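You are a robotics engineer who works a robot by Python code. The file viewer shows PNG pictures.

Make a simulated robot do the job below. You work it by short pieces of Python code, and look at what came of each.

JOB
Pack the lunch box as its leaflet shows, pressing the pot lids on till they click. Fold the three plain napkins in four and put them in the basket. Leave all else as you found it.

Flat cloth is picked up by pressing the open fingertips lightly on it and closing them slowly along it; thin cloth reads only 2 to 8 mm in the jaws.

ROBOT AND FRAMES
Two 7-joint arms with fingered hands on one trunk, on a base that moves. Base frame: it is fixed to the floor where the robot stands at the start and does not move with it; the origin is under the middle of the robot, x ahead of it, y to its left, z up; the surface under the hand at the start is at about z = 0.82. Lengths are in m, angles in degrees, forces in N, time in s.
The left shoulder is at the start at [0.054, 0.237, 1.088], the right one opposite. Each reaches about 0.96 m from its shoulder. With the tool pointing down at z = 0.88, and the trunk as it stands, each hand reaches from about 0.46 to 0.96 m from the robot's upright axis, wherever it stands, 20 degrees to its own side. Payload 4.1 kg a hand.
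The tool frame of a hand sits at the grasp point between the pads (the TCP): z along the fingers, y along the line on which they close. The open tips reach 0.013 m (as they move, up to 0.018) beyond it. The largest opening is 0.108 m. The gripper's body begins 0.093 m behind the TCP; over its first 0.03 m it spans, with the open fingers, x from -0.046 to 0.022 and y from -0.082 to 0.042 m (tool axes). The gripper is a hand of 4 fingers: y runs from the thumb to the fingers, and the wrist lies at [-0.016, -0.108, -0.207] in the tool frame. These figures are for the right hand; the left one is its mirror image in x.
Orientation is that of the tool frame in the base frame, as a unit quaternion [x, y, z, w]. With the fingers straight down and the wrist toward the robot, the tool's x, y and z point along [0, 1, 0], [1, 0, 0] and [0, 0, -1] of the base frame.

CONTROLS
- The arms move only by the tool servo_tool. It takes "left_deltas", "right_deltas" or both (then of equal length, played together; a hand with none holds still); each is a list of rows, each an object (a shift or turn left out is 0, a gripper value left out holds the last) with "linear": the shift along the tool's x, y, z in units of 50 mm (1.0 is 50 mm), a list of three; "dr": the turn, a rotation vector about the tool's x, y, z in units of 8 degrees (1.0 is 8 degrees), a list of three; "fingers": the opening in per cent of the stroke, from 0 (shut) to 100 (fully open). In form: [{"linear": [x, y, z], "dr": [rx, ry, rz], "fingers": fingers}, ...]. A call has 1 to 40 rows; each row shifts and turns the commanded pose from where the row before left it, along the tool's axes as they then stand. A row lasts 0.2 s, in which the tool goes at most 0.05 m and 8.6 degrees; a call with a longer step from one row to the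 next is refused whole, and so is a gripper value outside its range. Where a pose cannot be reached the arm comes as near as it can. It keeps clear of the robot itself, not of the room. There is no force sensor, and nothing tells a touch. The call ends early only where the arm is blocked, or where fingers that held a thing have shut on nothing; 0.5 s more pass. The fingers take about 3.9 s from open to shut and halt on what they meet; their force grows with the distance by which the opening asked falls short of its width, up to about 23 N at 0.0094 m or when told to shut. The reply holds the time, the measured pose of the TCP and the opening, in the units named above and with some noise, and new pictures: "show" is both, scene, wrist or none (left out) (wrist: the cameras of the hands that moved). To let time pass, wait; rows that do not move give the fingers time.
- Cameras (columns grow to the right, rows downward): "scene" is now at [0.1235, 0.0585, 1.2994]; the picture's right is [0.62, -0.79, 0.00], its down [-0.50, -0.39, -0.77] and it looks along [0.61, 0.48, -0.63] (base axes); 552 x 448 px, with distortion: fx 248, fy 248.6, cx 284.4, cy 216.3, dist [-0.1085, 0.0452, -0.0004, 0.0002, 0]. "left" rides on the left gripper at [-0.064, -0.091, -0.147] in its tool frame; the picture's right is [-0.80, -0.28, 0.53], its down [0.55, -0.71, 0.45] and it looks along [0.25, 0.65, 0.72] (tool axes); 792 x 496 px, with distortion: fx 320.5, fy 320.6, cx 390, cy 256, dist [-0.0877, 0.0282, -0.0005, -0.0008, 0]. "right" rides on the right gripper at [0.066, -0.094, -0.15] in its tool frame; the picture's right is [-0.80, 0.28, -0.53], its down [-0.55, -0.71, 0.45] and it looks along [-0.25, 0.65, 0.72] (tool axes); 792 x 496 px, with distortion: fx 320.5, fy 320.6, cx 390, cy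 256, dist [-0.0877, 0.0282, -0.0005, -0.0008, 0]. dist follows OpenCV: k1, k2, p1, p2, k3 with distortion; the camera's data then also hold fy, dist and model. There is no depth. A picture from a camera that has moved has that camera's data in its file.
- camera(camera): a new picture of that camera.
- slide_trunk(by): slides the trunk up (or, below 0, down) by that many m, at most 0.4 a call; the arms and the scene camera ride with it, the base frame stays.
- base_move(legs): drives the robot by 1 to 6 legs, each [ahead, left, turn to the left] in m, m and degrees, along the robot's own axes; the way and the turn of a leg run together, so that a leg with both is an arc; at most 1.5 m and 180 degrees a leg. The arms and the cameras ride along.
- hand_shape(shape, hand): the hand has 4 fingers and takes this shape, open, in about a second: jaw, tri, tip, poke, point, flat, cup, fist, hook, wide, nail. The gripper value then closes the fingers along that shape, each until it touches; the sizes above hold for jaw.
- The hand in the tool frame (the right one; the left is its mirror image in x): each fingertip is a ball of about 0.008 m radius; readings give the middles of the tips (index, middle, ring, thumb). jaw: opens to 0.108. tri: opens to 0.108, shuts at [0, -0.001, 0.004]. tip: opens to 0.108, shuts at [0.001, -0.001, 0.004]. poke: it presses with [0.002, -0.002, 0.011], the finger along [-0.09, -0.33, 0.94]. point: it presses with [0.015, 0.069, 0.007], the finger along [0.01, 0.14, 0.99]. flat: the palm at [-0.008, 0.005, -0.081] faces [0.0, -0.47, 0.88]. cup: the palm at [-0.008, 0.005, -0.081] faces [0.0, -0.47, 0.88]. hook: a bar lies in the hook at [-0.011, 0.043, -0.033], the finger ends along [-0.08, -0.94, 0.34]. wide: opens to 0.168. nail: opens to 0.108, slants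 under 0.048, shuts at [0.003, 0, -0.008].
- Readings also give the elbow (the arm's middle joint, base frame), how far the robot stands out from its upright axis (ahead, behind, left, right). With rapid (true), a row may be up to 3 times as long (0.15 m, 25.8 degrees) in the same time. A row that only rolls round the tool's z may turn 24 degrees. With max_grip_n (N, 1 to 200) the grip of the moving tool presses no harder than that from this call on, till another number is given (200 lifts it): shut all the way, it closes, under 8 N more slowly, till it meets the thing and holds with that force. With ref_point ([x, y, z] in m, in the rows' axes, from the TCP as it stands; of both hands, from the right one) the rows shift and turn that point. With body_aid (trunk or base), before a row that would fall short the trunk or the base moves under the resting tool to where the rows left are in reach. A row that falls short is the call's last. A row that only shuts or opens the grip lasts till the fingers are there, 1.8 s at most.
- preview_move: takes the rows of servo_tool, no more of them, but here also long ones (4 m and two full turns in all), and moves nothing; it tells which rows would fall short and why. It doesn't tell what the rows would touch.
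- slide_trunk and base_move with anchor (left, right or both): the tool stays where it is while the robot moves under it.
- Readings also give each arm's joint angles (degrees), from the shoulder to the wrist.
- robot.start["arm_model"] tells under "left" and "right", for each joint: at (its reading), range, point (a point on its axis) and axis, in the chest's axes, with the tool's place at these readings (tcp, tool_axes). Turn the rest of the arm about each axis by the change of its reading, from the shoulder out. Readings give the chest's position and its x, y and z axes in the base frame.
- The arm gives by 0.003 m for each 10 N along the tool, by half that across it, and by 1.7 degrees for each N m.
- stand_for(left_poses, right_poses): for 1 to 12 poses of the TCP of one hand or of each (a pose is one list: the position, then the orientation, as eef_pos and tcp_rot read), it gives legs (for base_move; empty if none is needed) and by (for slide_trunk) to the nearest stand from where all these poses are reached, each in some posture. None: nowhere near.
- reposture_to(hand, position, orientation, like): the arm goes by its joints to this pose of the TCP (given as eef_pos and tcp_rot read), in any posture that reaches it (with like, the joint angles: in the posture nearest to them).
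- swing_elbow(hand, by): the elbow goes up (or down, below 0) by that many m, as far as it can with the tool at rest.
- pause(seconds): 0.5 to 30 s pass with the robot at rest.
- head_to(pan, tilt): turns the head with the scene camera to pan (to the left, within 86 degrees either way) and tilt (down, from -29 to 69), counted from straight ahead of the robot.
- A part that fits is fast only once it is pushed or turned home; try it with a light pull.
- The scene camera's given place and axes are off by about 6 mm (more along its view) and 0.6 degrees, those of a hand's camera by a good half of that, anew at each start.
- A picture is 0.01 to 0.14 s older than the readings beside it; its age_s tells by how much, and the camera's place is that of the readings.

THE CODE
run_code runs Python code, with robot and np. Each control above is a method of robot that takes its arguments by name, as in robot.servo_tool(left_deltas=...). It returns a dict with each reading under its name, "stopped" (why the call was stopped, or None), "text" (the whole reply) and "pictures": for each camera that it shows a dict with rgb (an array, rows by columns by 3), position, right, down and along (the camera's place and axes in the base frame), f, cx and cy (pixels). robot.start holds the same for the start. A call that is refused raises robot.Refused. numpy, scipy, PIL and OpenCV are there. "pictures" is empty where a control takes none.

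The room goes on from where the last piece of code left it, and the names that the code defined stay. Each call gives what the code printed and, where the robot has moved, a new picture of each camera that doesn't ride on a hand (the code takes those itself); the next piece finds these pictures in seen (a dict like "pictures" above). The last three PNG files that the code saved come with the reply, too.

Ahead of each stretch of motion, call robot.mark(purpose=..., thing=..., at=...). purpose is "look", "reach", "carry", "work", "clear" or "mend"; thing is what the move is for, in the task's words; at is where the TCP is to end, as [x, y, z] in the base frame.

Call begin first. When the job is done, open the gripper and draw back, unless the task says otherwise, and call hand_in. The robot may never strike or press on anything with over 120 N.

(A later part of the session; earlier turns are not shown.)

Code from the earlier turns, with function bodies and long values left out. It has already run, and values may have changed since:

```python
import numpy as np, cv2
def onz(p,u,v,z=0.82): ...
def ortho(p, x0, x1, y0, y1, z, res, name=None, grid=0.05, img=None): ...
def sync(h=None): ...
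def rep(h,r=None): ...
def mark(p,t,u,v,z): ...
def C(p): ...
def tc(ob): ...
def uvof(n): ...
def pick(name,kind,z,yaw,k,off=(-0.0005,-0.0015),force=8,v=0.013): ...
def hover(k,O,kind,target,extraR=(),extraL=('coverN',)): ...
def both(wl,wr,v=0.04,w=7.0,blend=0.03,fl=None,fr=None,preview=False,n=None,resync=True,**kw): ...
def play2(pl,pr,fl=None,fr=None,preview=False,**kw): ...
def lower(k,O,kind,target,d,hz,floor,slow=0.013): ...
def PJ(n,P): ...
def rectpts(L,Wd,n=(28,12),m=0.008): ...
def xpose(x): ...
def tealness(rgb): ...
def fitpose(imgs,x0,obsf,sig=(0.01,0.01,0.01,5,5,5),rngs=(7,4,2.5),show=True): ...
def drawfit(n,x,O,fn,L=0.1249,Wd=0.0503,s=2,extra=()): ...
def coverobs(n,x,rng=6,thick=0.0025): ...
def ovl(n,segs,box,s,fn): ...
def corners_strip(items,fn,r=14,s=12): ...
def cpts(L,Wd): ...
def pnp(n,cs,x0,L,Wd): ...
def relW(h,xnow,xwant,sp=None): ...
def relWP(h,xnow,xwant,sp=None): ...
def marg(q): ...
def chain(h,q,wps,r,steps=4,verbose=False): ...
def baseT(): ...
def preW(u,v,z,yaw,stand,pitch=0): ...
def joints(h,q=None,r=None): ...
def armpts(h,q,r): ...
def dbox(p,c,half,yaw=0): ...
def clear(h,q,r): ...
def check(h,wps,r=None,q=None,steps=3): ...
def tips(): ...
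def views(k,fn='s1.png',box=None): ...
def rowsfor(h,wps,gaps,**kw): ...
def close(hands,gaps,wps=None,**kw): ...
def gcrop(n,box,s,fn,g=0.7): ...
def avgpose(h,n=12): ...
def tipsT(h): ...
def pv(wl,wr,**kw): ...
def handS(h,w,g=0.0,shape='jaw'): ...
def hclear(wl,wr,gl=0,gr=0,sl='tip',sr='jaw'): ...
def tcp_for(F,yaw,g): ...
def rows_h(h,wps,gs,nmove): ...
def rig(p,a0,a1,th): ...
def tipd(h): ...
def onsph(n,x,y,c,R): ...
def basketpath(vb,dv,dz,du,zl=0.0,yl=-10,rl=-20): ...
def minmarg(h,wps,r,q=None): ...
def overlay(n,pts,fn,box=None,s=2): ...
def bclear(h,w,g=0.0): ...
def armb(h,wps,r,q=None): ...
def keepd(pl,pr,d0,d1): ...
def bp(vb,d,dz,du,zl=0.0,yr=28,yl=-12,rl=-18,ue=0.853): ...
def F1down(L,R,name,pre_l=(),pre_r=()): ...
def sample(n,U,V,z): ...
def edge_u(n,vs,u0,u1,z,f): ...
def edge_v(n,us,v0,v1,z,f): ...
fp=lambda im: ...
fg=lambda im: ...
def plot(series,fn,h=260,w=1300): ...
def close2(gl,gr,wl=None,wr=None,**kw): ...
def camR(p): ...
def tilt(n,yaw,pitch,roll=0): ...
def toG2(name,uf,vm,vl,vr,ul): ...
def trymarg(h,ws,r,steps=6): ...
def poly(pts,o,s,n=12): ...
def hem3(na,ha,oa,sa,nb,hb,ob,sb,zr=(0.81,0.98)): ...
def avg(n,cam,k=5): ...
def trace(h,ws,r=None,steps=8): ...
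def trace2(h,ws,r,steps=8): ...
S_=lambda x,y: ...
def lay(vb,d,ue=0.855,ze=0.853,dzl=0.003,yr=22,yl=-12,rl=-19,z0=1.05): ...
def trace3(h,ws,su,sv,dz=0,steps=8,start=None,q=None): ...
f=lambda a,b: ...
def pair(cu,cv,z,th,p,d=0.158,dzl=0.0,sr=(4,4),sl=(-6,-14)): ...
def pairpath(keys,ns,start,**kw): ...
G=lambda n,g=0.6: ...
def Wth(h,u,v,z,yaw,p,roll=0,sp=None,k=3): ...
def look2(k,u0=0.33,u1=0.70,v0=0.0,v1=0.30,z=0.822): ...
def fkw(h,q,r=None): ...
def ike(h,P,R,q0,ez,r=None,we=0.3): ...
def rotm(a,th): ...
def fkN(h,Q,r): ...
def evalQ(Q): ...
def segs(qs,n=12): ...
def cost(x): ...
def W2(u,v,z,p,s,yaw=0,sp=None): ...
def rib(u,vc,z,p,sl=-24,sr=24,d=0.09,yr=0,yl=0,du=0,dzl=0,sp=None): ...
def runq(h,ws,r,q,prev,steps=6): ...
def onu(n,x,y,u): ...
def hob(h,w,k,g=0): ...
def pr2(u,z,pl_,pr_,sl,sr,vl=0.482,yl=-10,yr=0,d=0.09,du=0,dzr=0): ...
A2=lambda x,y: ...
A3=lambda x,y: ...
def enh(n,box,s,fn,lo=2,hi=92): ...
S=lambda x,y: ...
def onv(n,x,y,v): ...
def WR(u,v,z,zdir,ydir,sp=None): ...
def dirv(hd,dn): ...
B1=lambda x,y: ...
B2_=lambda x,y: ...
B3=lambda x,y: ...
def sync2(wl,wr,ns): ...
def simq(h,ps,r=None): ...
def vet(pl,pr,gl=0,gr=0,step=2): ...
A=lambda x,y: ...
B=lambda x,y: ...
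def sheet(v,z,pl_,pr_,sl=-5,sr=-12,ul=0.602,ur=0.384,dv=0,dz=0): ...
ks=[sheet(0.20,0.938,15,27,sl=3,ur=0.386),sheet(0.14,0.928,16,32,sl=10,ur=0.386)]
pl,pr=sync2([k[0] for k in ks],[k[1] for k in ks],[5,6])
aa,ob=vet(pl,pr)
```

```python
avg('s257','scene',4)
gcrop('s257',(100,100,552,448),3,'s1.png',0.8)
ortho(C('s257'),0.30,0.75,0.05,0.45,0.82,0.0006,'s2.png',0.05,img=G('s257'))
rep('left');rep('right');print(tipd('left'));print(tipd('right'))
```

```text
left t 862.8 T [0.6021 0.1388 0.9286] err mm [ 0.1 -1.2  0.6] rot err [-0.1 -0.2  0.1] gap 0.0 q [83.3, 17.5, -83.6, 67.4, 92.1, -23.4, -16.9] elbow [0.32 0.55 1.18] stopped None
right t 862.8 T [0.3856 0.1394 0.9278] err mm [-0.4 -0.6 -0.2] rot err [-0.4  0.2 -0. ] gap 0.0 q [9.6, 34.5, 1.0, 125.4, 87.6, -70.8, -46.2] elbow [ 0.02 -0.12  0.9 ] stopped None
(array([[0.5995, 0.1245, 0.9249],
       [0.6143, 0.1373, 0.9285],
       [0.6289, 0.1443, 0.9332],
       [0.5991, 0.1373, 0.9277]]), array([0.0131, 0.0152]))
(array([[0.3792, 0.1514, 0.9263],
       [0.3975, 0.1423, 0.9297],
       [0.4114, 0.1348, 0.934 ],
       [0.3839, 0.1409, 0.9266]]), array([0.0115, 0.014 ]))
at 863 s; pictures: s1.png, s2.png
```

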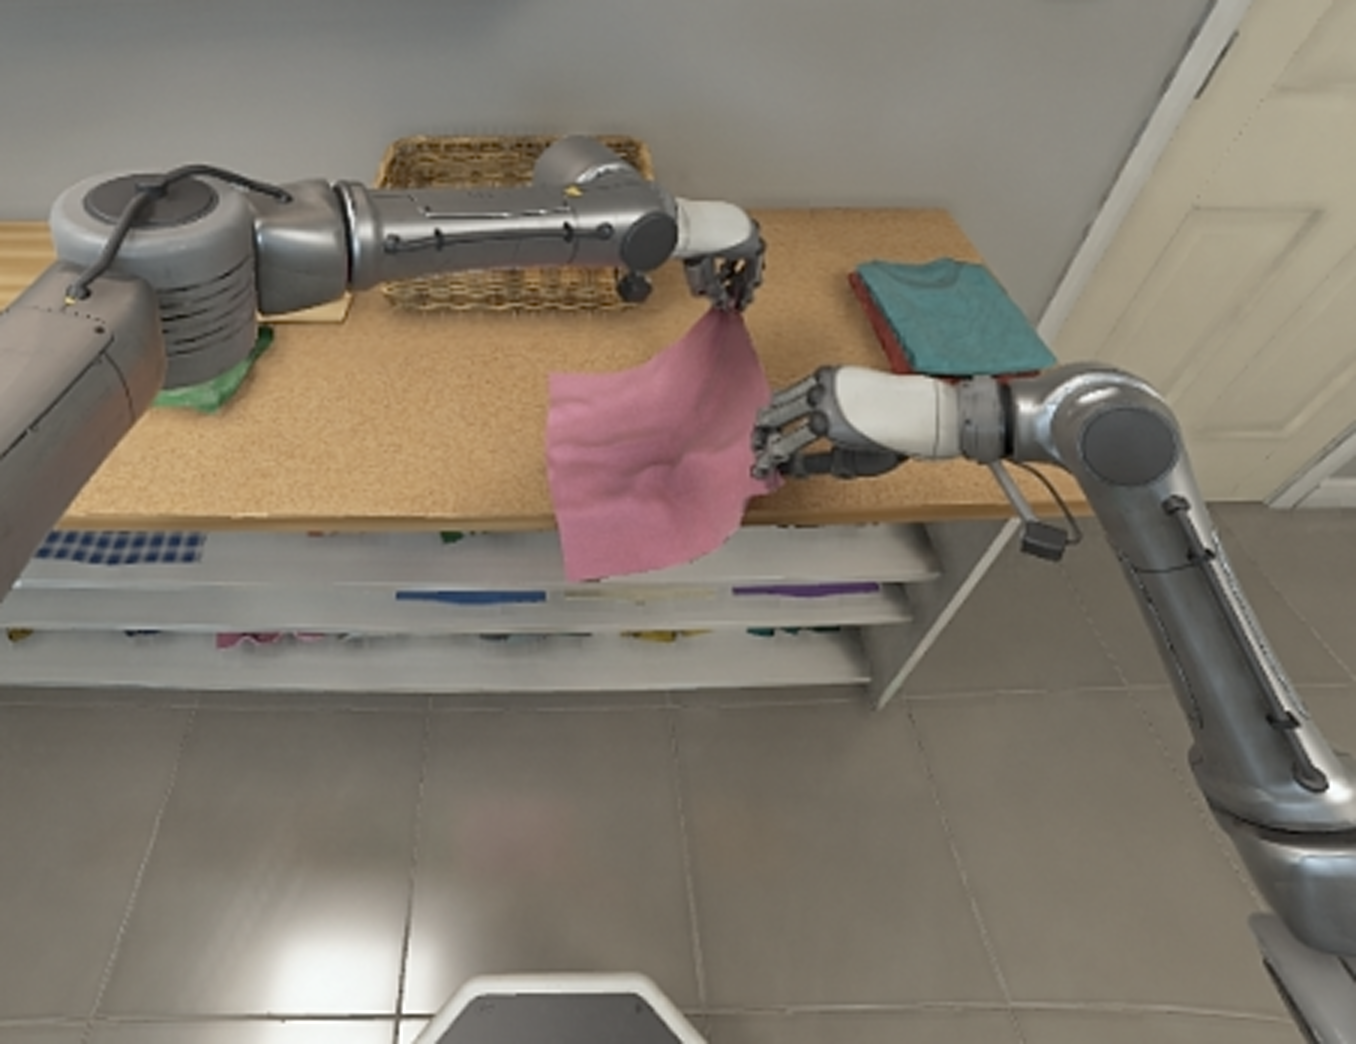

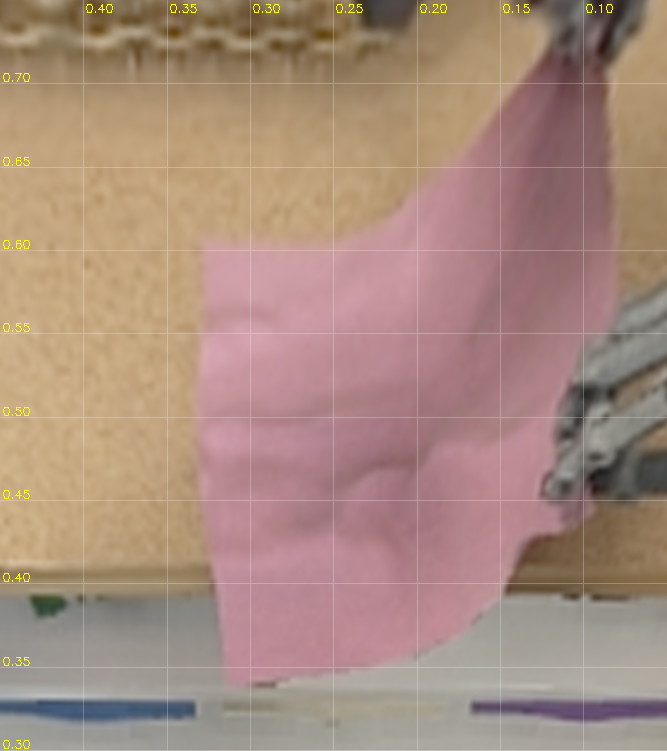

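```python
sync()
K=[sheet(0.195,0.942,18,24,sl=6,ul=0.600,ur=0.382),sheet(0.24,0.925,20,14,sl=0,ul=0.598,ur=0.380),sheet(0.278,0.888,23,6,sl=-4,ul=0.596,ur=0.378),sheet(0.296,0.862,25,2,sl=-5,ul=0.595,ur=0.377)]
pl,pr=sync2([k[0] for k in K],[k[1] for k in K],[3,3,3,3])
vet(pl,pr); play2(pl,pr,preview=True);
```

```text
marg 44 12 err 0.0 0.0 arm-arm 0.107 {'table': 0.036, 'basket': 0.051} d 0.217 0.218 qL [ 64.  26. -56.  59. 120. -48. -61.] qR [ 26.  23. -36. 125.  43. -85. -20.]
['every row is in reach', 'left fingertips at the last pose, as now bent (base frame): [[0.536, 0.376, 0.862], [0.551, 0.389, 0.86], [0.566, 0.397, 0.86], [0.537, 0.387, 0.862]]']
at 863 s; pictures: scene
```

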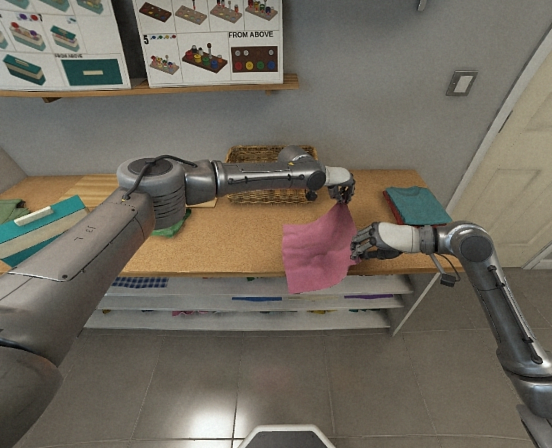

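```python
mark('work','pink napkin: fold in half',0.595,0.296,0.862)
play2(pl,pr)
views(258,'v258.png'); avg('s258','scene',4)
gcrop('s258',(200,130,450,330),5,'s1.png',0.8)
print(tipd('left'));print(tipd('right'))
```

```text
left t 865.8 T [0.5953 0.2984 0.8619] err mm [ 0.3  2.4 -0.1] rot err [-0.1  0.   0.1] gap 0.0 q [63.9, 26.9, -57.1, 60.0, 120.0, -47.1, -60.1] elbow [0.29 0.65 1.08] stopped None
right t 865.8 T [0.3776 0.2974 0.8632] err mm [0.6 1.4 1.2] rot err [ 0.  -0.2 -0.1] gap 0.0 q [26.3, 24.0, -36.3, 125.8, 43.7, -83.5, -19.4] elbow [ 0.12 -0.03  0.9 ] stopped None
(array([[0.591 , 0.284 , 0.8619],
       [0.6071, 0.2956, 0.8597],
       [0.6228, 0.3017, 0.8599],
       [0.5921, 0.2971, 0.862 ]]), array([0.0131, 0.0152]))
(array([[0.3709, 0.3073, 0.8566],
       [0.3886, 0.3013, 0.8612],
       [0.4033, 0.294 , 0.8686],
       [0.3758, 0.2982, 0.8616]]), array([0.0115, 0.0132]))
at 866 s; pictures: scene, v258.png, s1.png
```

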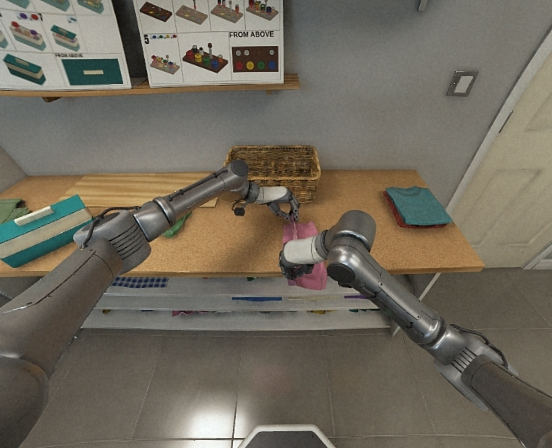

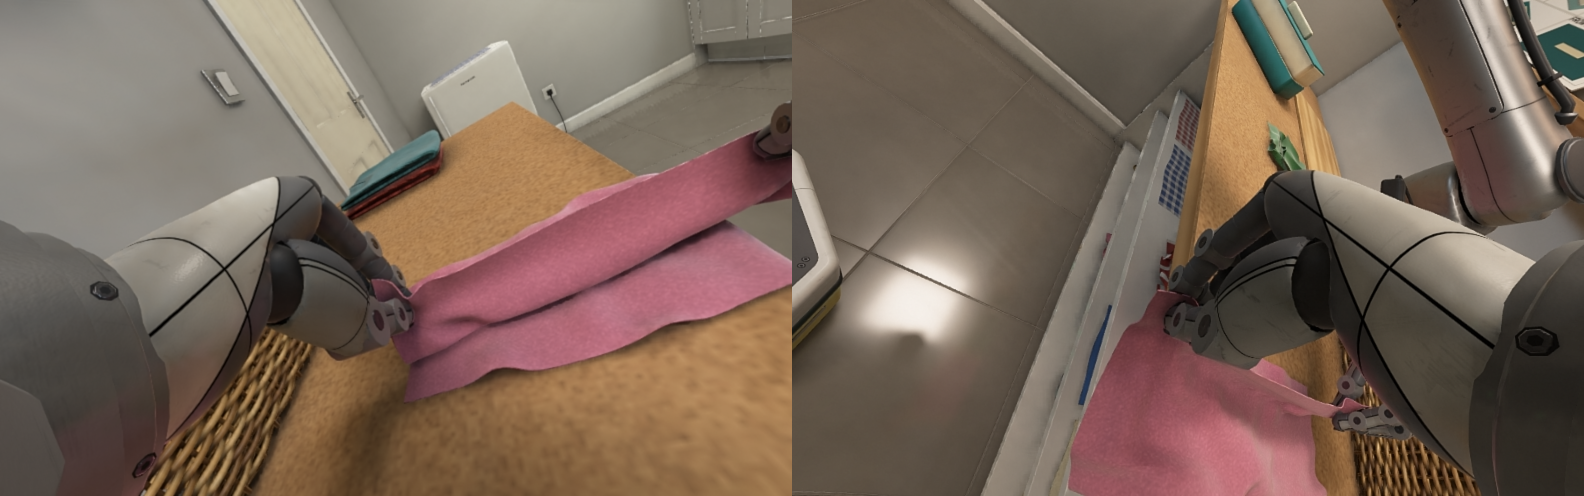

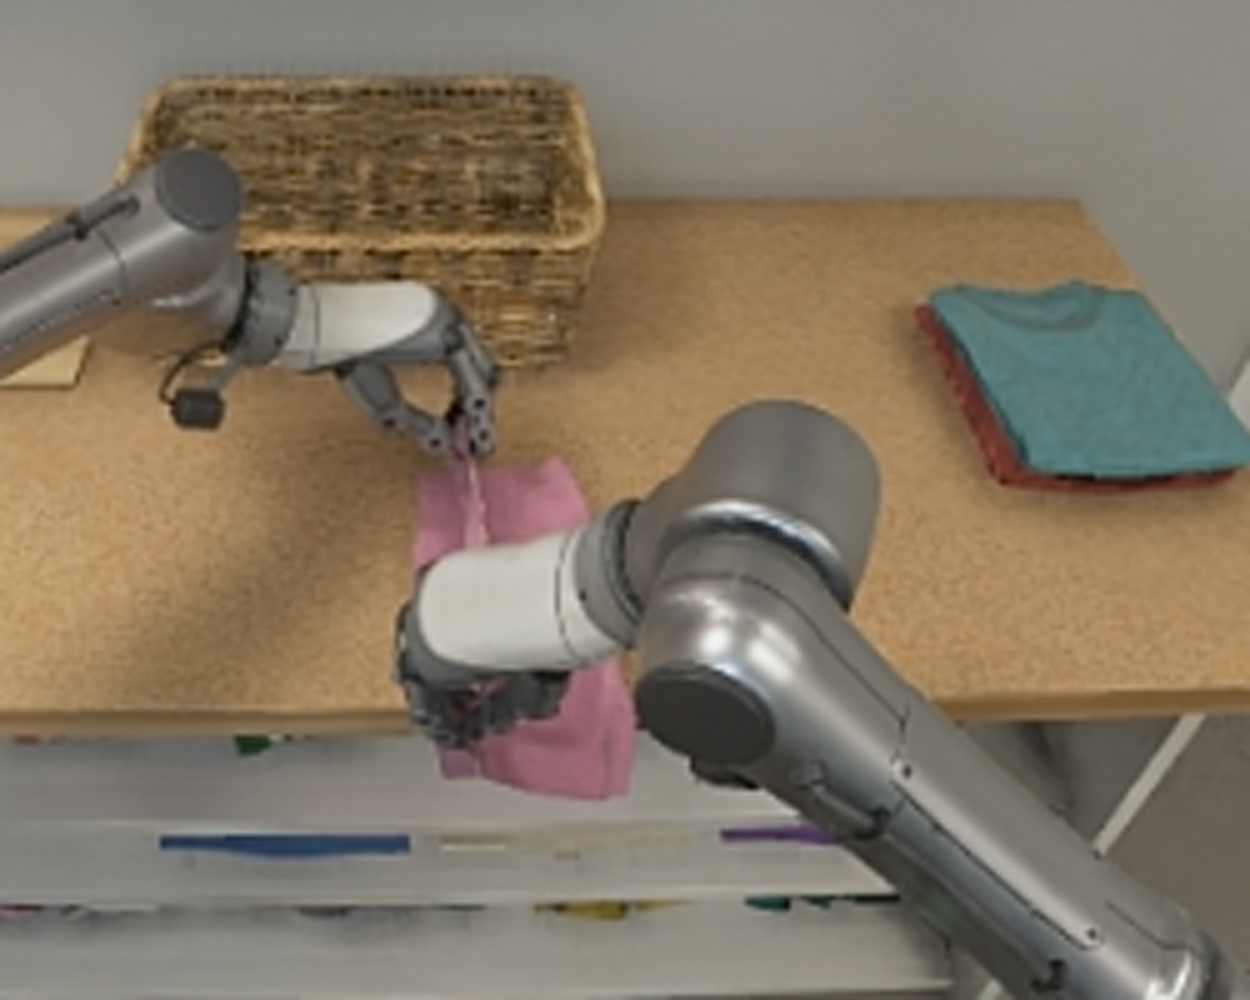

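```python
avg('a258','left',4); avg('b258','right',4)
gcrop('a258',(330,90,792,440),3,'s1.png',0.7)
gcrop('b258',(240,240,640,496),3,'s2.png',0.7)
for n,p in [('far corner',(406,401)),('hem',(480,377)),('hem2',(580,362)),('hem3',(680,322)),('hem4',(790,285)),('contact',(410,363)),('contact2',(490,328)),('contact3',(600,285)),('contact4',(725,222))]:
    print(n,[onz('a258',*p,z).round(3) if True else 0 for z in (0.821,0.83)])
ortho(C('s258'),0.30,0.70,0.10,0.42,0.825,0.0006,'s3.png',0.05,img=G('s258'));
```

```text
Traceback (most recent call last):
  File "code434", line 5, in <module>
    print(n,[onz('a258',*p,z).round(3) if True else 0 for z in (0.821,0.83)])
             ~~~^^^^^^^^^^^^^
  File "code2", line 11, in onz
    d=ray(p,u,v); o=np.array(p['position']); return o+d*(z-o[2])/d[2]
  File "code2", line 8, in ray
    xy=cv2.undistortPointsIter(np.array([[[u,v]]],float),K_of(p),np.array(p['dist'],float),None,None,(3,100,1e-9))[0,0]
                                                         ~~~~^^^
  File "code2", line 3, in K_of
    def K_of(p): return np.array([[p['f'],0,p['cx']],[0,p.get('fy',p['f']),p['cy']],[0,0,1.]])
                                   ~^^^^^
TypeError: string indices must be integers, not 'str'
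at 866 s; pictures: s1.png, s2.png
```

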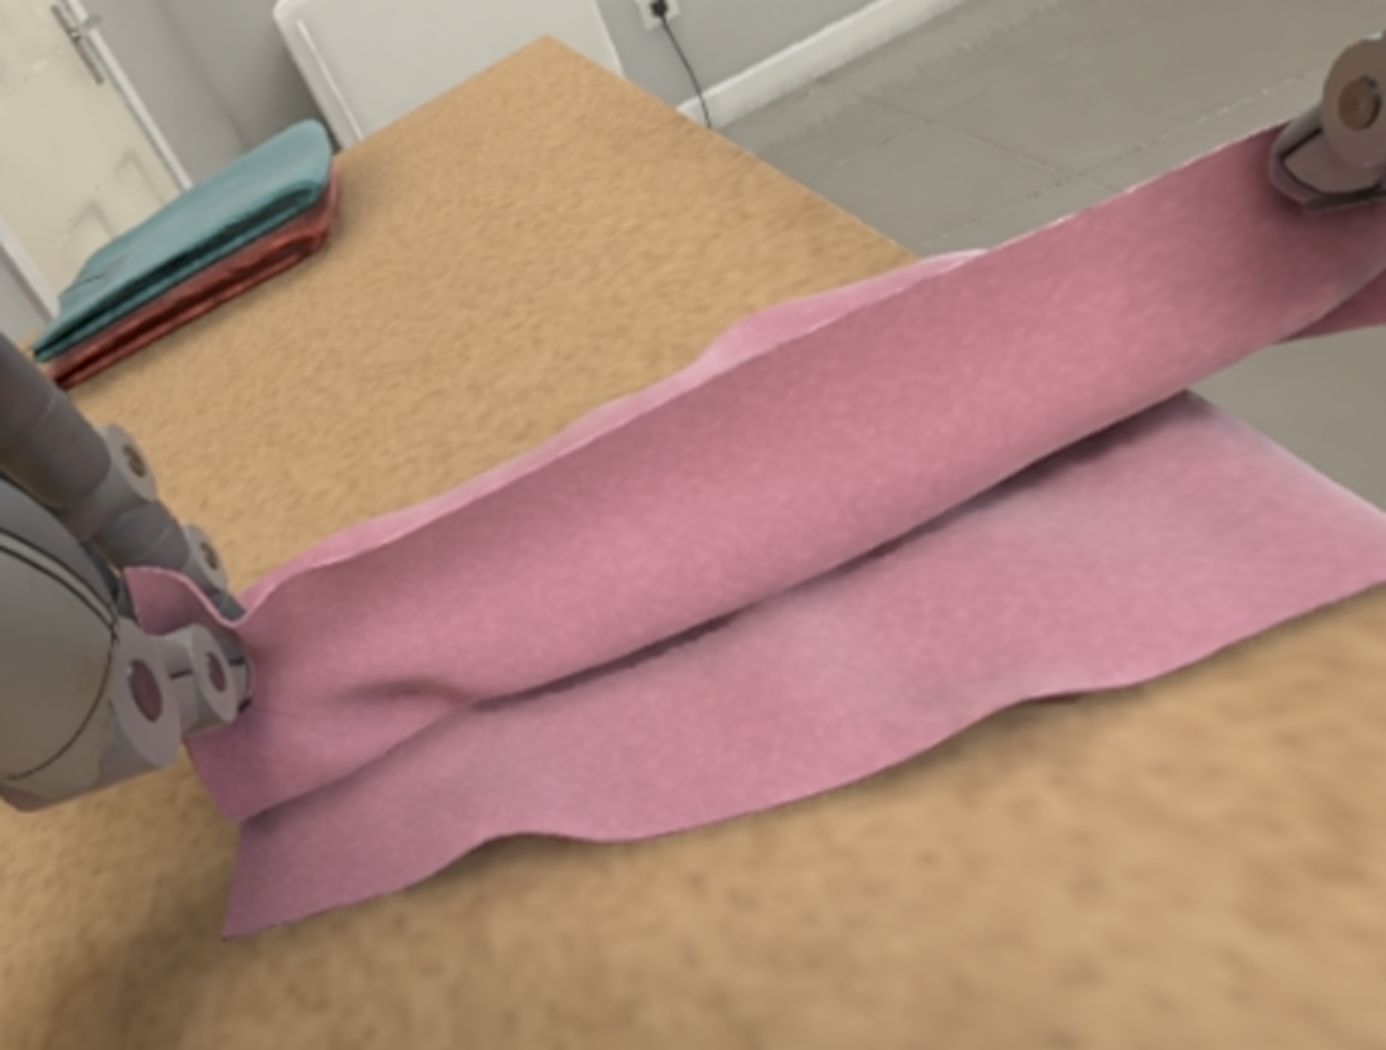

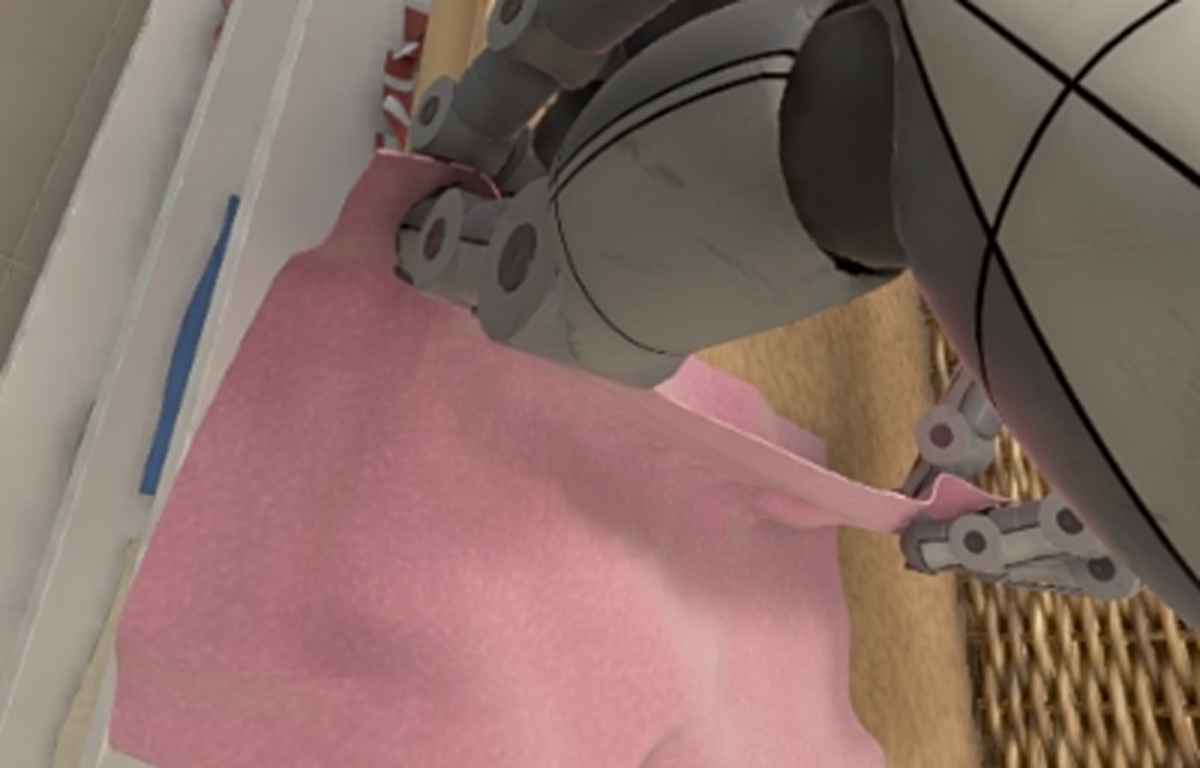

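```python
for n,p in [('far corner',(404,402)),('hem',(480,377)),('hem2',(580,362)),('hem3',(680,322)),('hem4',(790,285)),('contact',(410,363)),('contact2',(490,328)),('contact3',(600,285)),('contact4',(725,222))]:
    print(n,[onz(C('a258'),*p,z).round(3) for z in (0.821,0.83)])
print(tc([('a258',330+125/3,90+572/3),('b258',240+1008/3,240+500/3)]))
print(tc([('a258',330+222/3,90+938/3),('b258',240+826/3,240+438/3)]))
ortho(C('s258'),0.30,0.70,0.10,0.42,0.825,0.0006,'s3.png',0.05,img=G('s258'));
```

```text
far corner [array([0.609, 0.325, 0.821]), array([0.603, 0.332, 0.83 ])]
hem [array([0.561, 0.323, 0.821]), array([0.558, 0.33 , 0.83 ])]
hem2 [array([0.511, 0.33 , 0.821]), array([0.511, 0.337, 0.83 ])]
hem3 [array([0.466, 0.325, 0.821]), array([0.469, 0.332, 0.83 ])]
hem4 [array([0.426, 0.322, 0.821]), array([0.432, 0.329, 0.83 ])]
contact [array([0.608, 0.297, 0.821]), array([0.602, 0.306, 0.83 ])]
contact2 [array([0.551, 0.29 , 0.821]), array([0.548, 0.299, 0.83 ])]
contact3 [array([0.485, 0.287, 0.821]), array([0.487, 0.296, 0.83 ])]
contact4 [array([0.416, 0.274, 0.821]), array([0.422, 0.285, 0.83 ])]
[0.5912 0.2974 0.887 ] [array([3.2, 2.9]), array([3. , 0.8])]
[0.59123705 0.29741819 0.88695797]
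[0.6079 0.3275 0.821 ] [array([1.9, 1.8]), array([1.3, 0.7])]
[0.60785927 0.32745524 0.82104536]
at 866 s; pictures: s3.png
```

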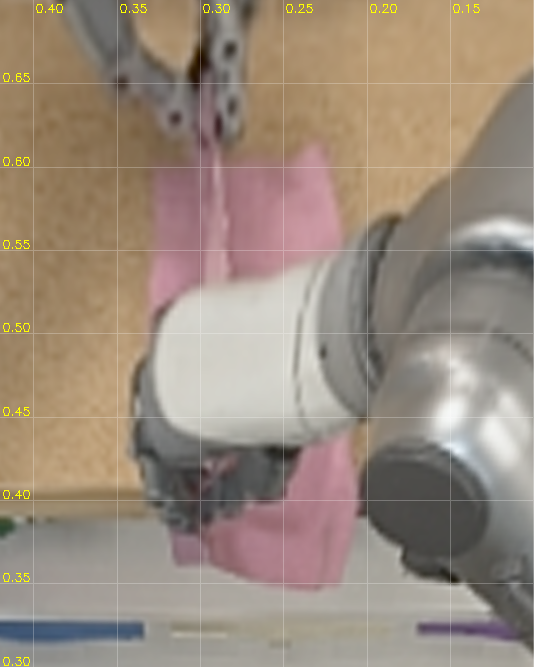

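```python
for p in [(125,572),(190,575),(240,620),(300,572),(450,513),(600,435),(800,335),(1000,248),(1200,160),(1285,122)]:
    print('hem',p,onv(C('a258'),330+p[0]/3,90+p[1]/3,0.298).round(3))
for p in [(190,745),(230,820)]:
    print('far edge',onv(C('a258'),330+p[0]/3,90+p[1]/3,0.298).round(3))
tc([('s258',200+560/5,130+460/5),('b258',240+883/3,240+762/3)])
for p in [(560,460),(590,515),(625,670),(637,735),(627,793),(600,798),(480,778),(443,775),(418,477)]:
    print('scene',p,[onz(C('s258'),200+p[0]/5,130+p[1]/5,z).round(3) for z in (0.80,0.82,0.835)])
tc([('s258',200+627/5,130+793/5),('b258',240+110/3,240+745/3)])
for p in [(378,152),(330,245),(290,262),(200,440),(118,630),(110,745)]:
    print('near edge',p,[onu(C('b258'),240+p[0]/3,240+p[1]/3,u).round(3) for u in (0.355,0.37)])
```

```text
hem (125, 572) [0.592 0.298 0.889]
hem (190, 575) [0.581 0.298 0.882]
hem (240, 620) [0.579 0.298 0.868]
hem (300, 572) [0.563 0.298 0.873]
hem (450, 513) [0.533 0.298 0.872]
hem (600, 435) [0.505 0.298 0.875]
hem (800, 335) [0.472 0.298 0.877]
hem (1000, 248) [0.444 0.298 0.877]
hem (1200, 160) [0.419 0.298 0.877]
hem (1285, 122) [0.41  0.298 0.877]
far edge [0.606 0.298 0.843]
far edge [0.611 0.298 0.818]
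[0.5974 0.2295 0.8352] [array([ 0.1, -0. ]), array([-0.1, -0.2])]
scene (560, 460) [array([0.634, 0.224, 0.8  ]), array([0.613, 0.227, 0.82 ]), array([0.598, 0.23 , 0.835])]
scene (590, 515) [array([0.579, 0.208, 0.8  ]), array([0.56 , 0.212, 0.82 ]), array([0.546, 0.215, 0.835])]
scene (625, 670) [array([0.449, 0.201, 0.8  ]), array([0.434, 0.205, 0.82 ]), array([0.423, 0.208, 0.835])]
scene (637, 735) [array([0.402, 0.2  , 0.8  ]), array([0.389, 0.204, 0.82 ]), array([0.379, 0.207, 0.835])]
scene (627, 793) [array([0.364, 0.211, 0.8  ]), array([0.351, 0.214, 0.82 ]), array([0.342, 0.217, 0.835])]
scene (600, 798) [array([0.361, 0.226, 0.8  ]), array([0.349, 0.229, 0.82 ]), array([0.34 , 0.232, 0.835])]
scene (480, 778) [array([0.375, 0.293, 0.8  ]), array([0.363, 0.294, 0.82 ]), array([0.353, 0.295, 0.835])]
scene (443, 775) [array([0.377, 0.314, 0.8  ]), array([0.365, 0.314, 0.82 ]), array([0.355, 0.315, 0.835])]
scene (418, 477) [array([0.618, 0.326, 0.8  ]), array([0.598, 0.326, 0.82 ]), array([0.583, 0.326, 0.835])]
[0.3744 0.2087 0.7862] [array([-0.3, -0.8]), array([-4.3,  1.1])]
near edge (378, 152) [array([0.355, 0.305, 0.863]), array([0.37 , 0.32 , 0.842])]
near edge (330, 245) [array([0.355, 0.289, 0.855]), array([0.37 , 0.301, 0.832])]
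near edge (290, 262) [array([0.355, 0.289, 0.843]), array([0.37 , 0.301, 0.819])]
near edge (200, 440) [array([0.355, 0.259, 0.829]), array([0.37 , 0.266, 0.801])]
near edge (118, 630) [array([0.355, 0.229, 0.819]), array([0.37 , 0.231, 0.79 ])]
near edge (110, 745) [array([0.355, 0.214, 0.826]), array([0.37 , 0.213, 0.799])]
at 866 s; pictures: none, as the robot has not moved
```

```python
sync()
K=[sheet(0.255,0.905,22,10,sl=-2,ul=0.597,ur=0.379,dv=-0.002),sheet(0.205,0.94,18,20,sl=5,ul=0.599,ur=0.381,dv=-0.008),sheet(0.205,0.93,18,20,sl=5,ul=0.599,ur=0.381,dv=-0.01),sheet(0.245,0.889,21,12,sl=0,ul=0.599,ur=0.381,dv=-0.01),sheet(0.277,0.857,25,3,sl=-5,ul=0.599,ur=0.381,dv=-0.01)]
pl,pr=sync2([k[0] for k in K],[k[1] for k in K],[3,3,2,3,3])
aa,ob=vet(pl,pr)
assert aa>0.03 and min(ob.values())>0.015
mark('mend','pink napkin: fold in half',0.599,0.267,0.857)
play2(pl,pr)
views(259,'v259.png'); avg('s259','scene',4)
ortho(C('s259'),0.30,0.70,0.10,0.42,0.825,0.0006,'s3.png',0.05,img=G('s259'));
print(tipd('left')[1],tipd('right')[1])
```

```text
marg 45 12 err 0.0 0.0 arm-arm 0.106 {'table': 0.033, 'basket': 0.049} d 0.218 0.218 qL [ 65.  22. -56.  54. 119. -48. -61.] qR [ 24.  25. -33. 125.  46. -83. -23.]
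left t 869.2 T [0.5985 0.2661 0.857 ] err mm [-0.5 -0.9  0. ] rot err [ 0.3 -0.1  0.1] gap 0.0 q [65.1, 22.6, -57.2, 56.3, 118.3, -46.3, -59.8] elbow [0.3  0.62 1.08] stopped None
right t 869.2 T [0.3804 0.2773 0.8564] err mm [-0.6  0.3 -0.6] rot err [0.2 0.3 0. ] gap 0.0 q [24.2, 25.7, -33.5, 125.7, 46.3, -82.1, -22.4] elbow [ 0.11 -0.05  0.9 ] stopped None
[0.013  0.0152] [0.0121 0.0136]
at 870 s; pictures: scene, v259.png, s3.png
```

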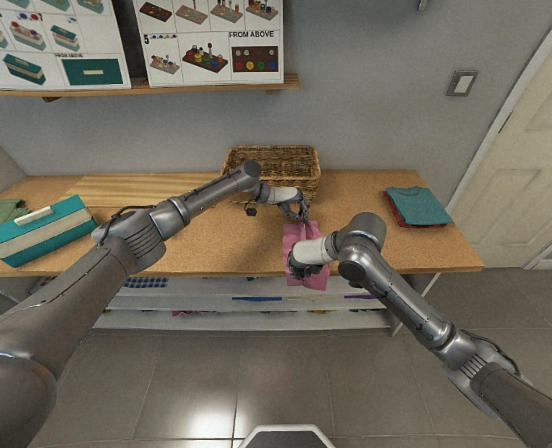

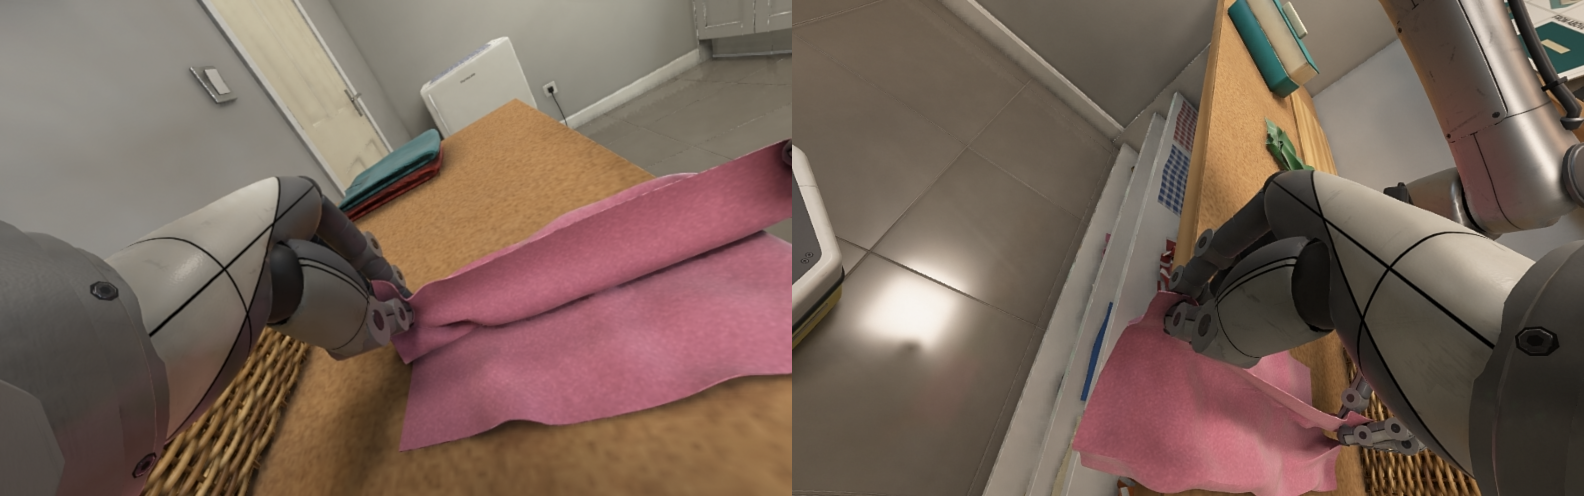

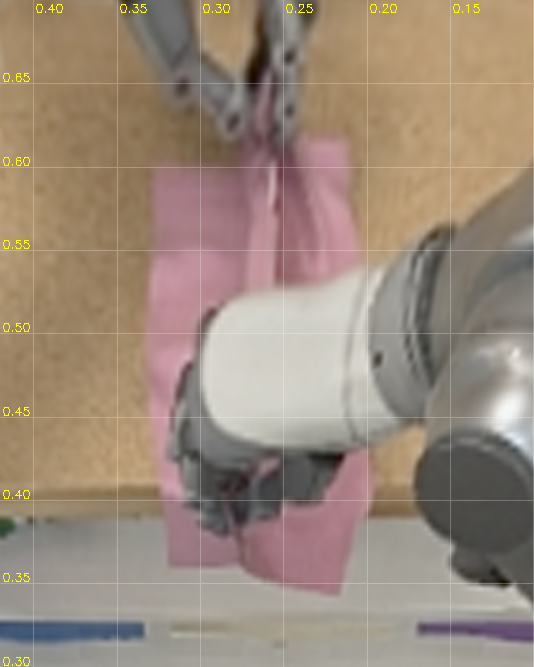

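```python
avg('a259','left',4); avg('b259','right',4)
gcrop('a259',(330,90,792,470),3,'s1.png',0.7)
gcrop('b259',(260,270,640,496),4,'s2.png',0.7)
gcrop('s259',(260,190,360,300),10,'s3.png',0.8)
```

```text
at 870 s; pictures: s1.png, s2.png, s3.png
```

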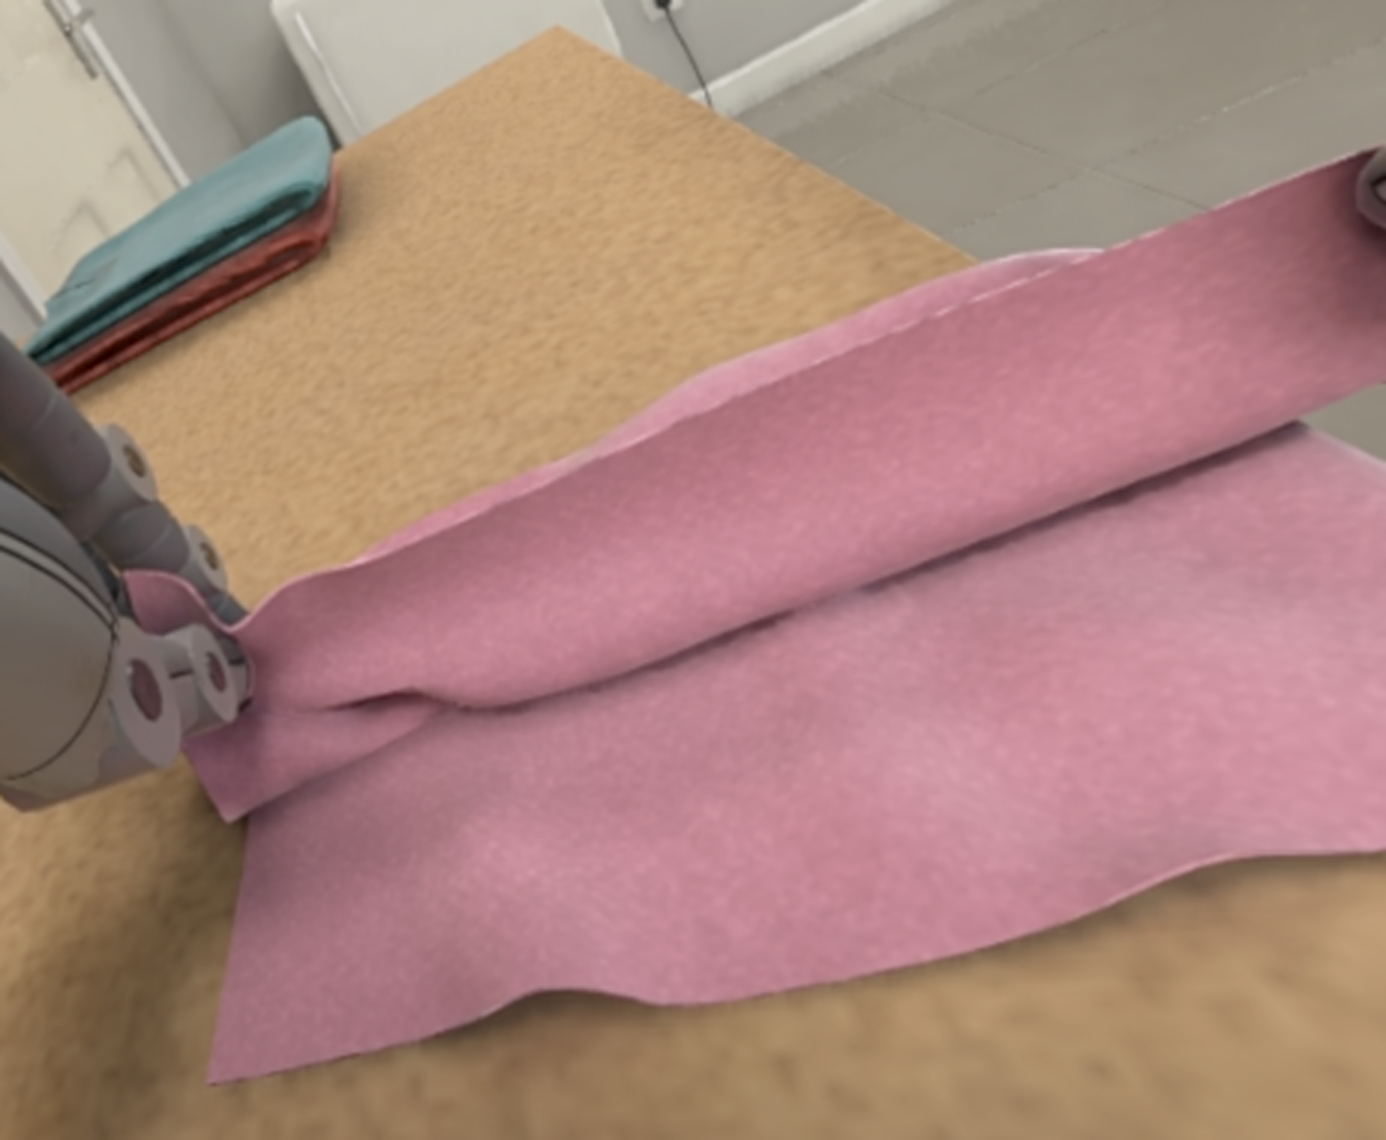

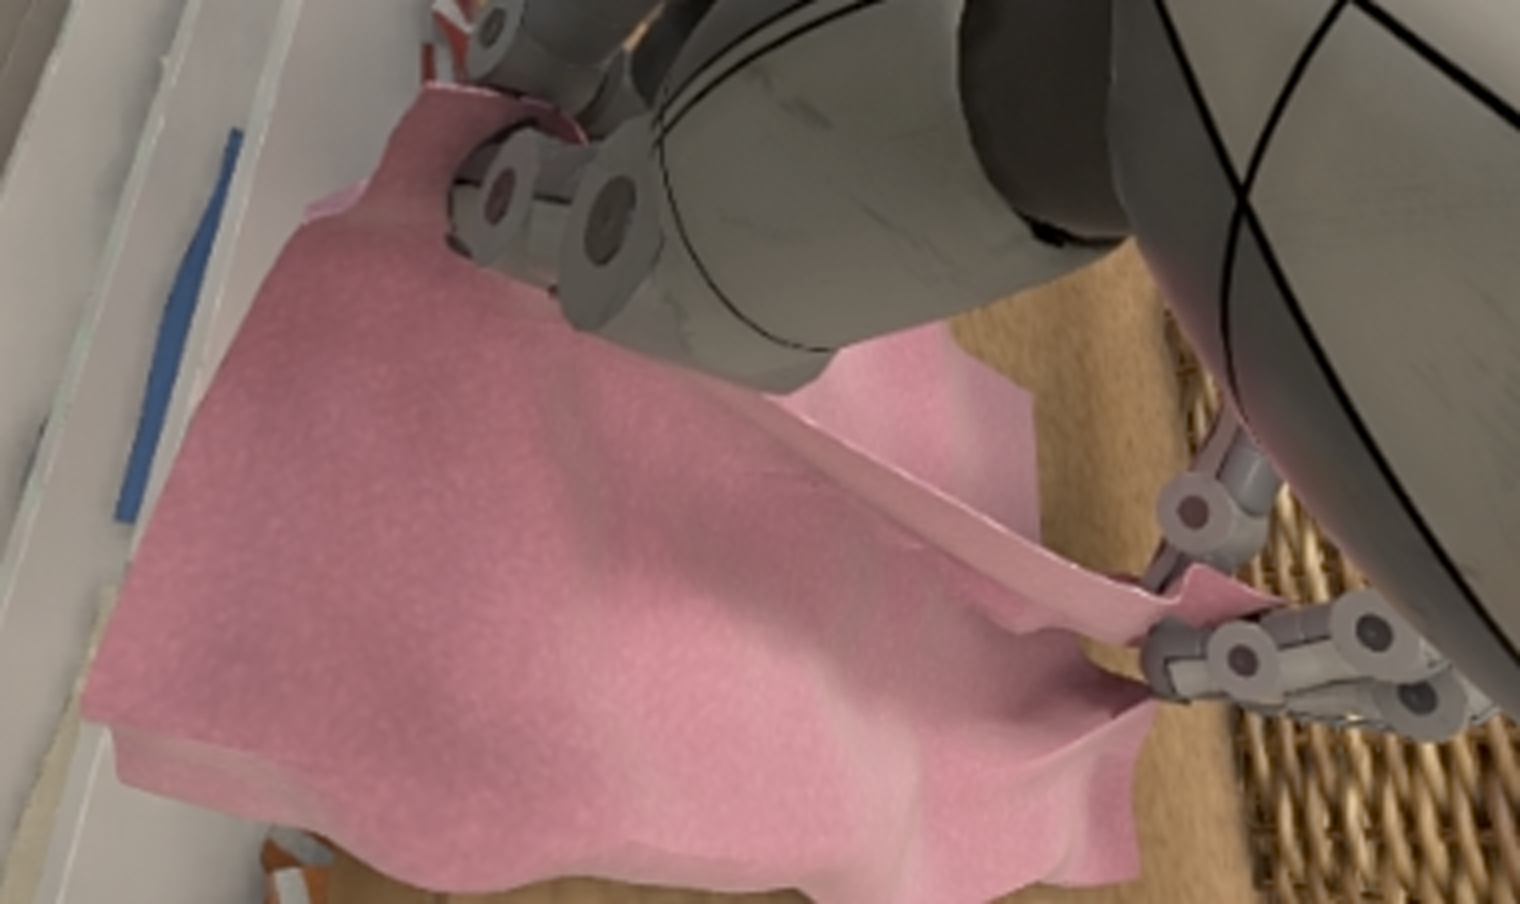

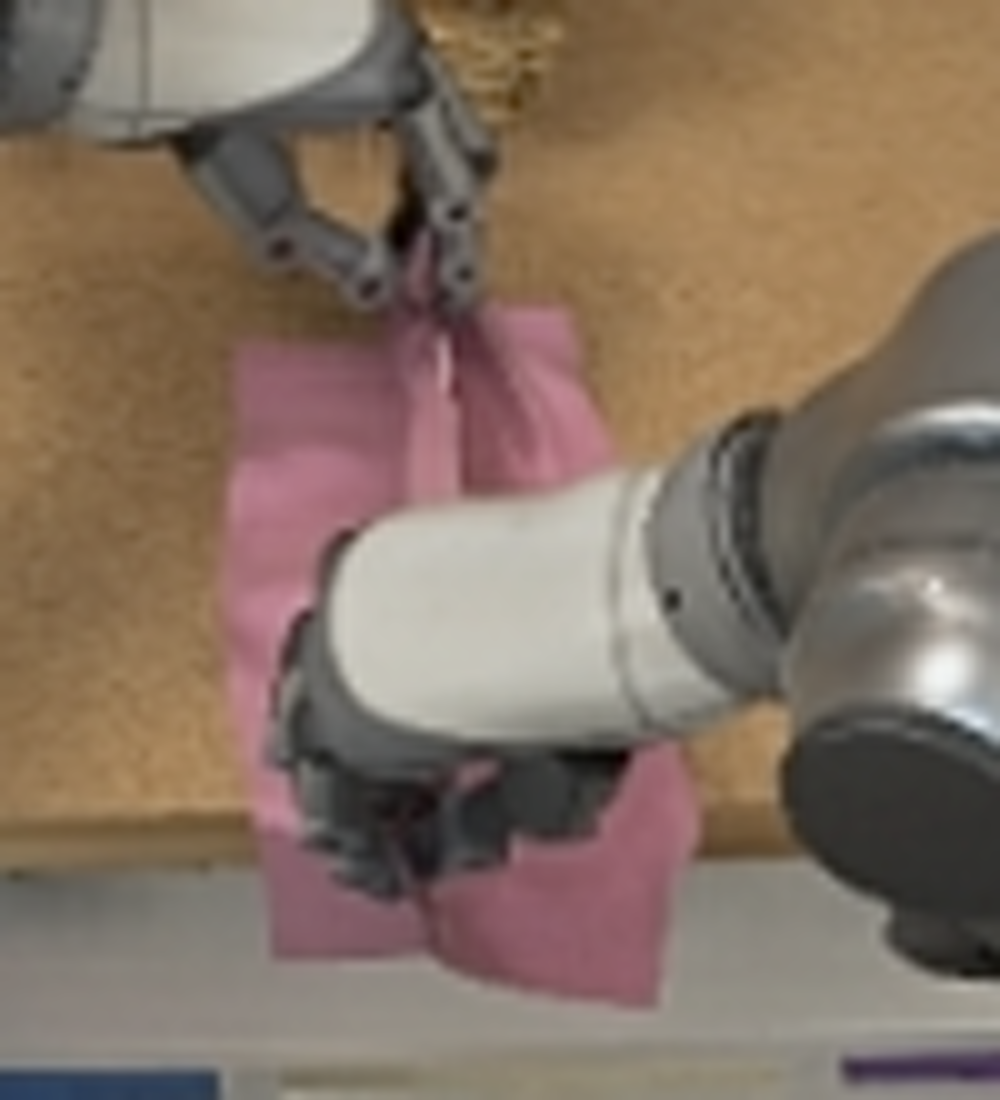

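```python
sync()
K=[sheet(0.292,0.846,31,0,sl=-5,ul=0.598,ur=0.380,dv=-0.007),sheet(0.301,0.839,36,-3,sl=-5,ul=0.597,ur=0.379,dv=-0.003)]
pl,pr=sync2([k[0] for k in K],[k[1] for k in K],[2,2])
aa,ob=vet(pl,pr,step=1)
print(bclear('left',pl[-1],0.03),bclear('right',pr[-1],0.03))
for h,w in (('left',pl[-1]),('right',pr[-1])):
    P,Rr=handS(h,w,0.03); P=np.array(P); print(h,np.sort(P[:,2]-np.array(Rr))[:5].round(3))
```

```text
marg 38 20 err 0.0 0.0 arm-arm 0.123 {'table': 0.004, 'basket': 0.051} d 0.218 0.218 qL [ 58.  22. -45.  49. 126. -54. -78.] qR [ 27.  22. -40. 122.  40. -86. -20.]
(0.056, 21, 0.281) (0.279, 22, 0.442)
left [0.813 0.823 0.838 0.84  0.84 ]
right [0.823 0.827 0.827 0.831 0.831]
at 870 s; pictures: none, as the robot has not moved
```

```python
K=[sheet(0.292,0.847,30,0,sl=-5,ul=0.598,ur=0.380,dv=-0.007),sheet(0.301,0.840,33,-3,sl=-5,ul=0.597,ur=0.379,dv=-0.004,dz=0.001)]
pl,pr=sync2([k[0] for k in K],[k[1] for k in K],[2,2])
mark('work','pink napkin: fold in half',0.597,0.297,0.841)
play2(pl,pr)
views(260,'v260.png'); avg('s260','scene',4)
ortho(C('s260'),0.30,0.70,0.10,0.42,0.825,0.0006,'s3.png',0.05,img=G('s260'));
```

```text
left t 871.0 T [0.5972 0.2975 0.841 ] err mm [0.2 0.5 0. ] rot err [-0.2 -0.  -0.1] gap 0.0 q [59.6, 23.1, -48.9, 51.8, 125.4, -51.4, -73.7] elbow [0.28 0.63 1.05] stopped None
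right t 871.0 T [0.3792 0.3006 0.8404] err mm [ 0.2 -0.4  0.4] rot err [-0.2  0.   0. ] gap 0.0 q [27.3, 22.1, -39.1, 122.5, 40.4, -86.4, -19.7] elbow [ 0.13 -0.02  0.9 ] stopped None
at 871 s; pictures: scene, v260.png, s3.png
```

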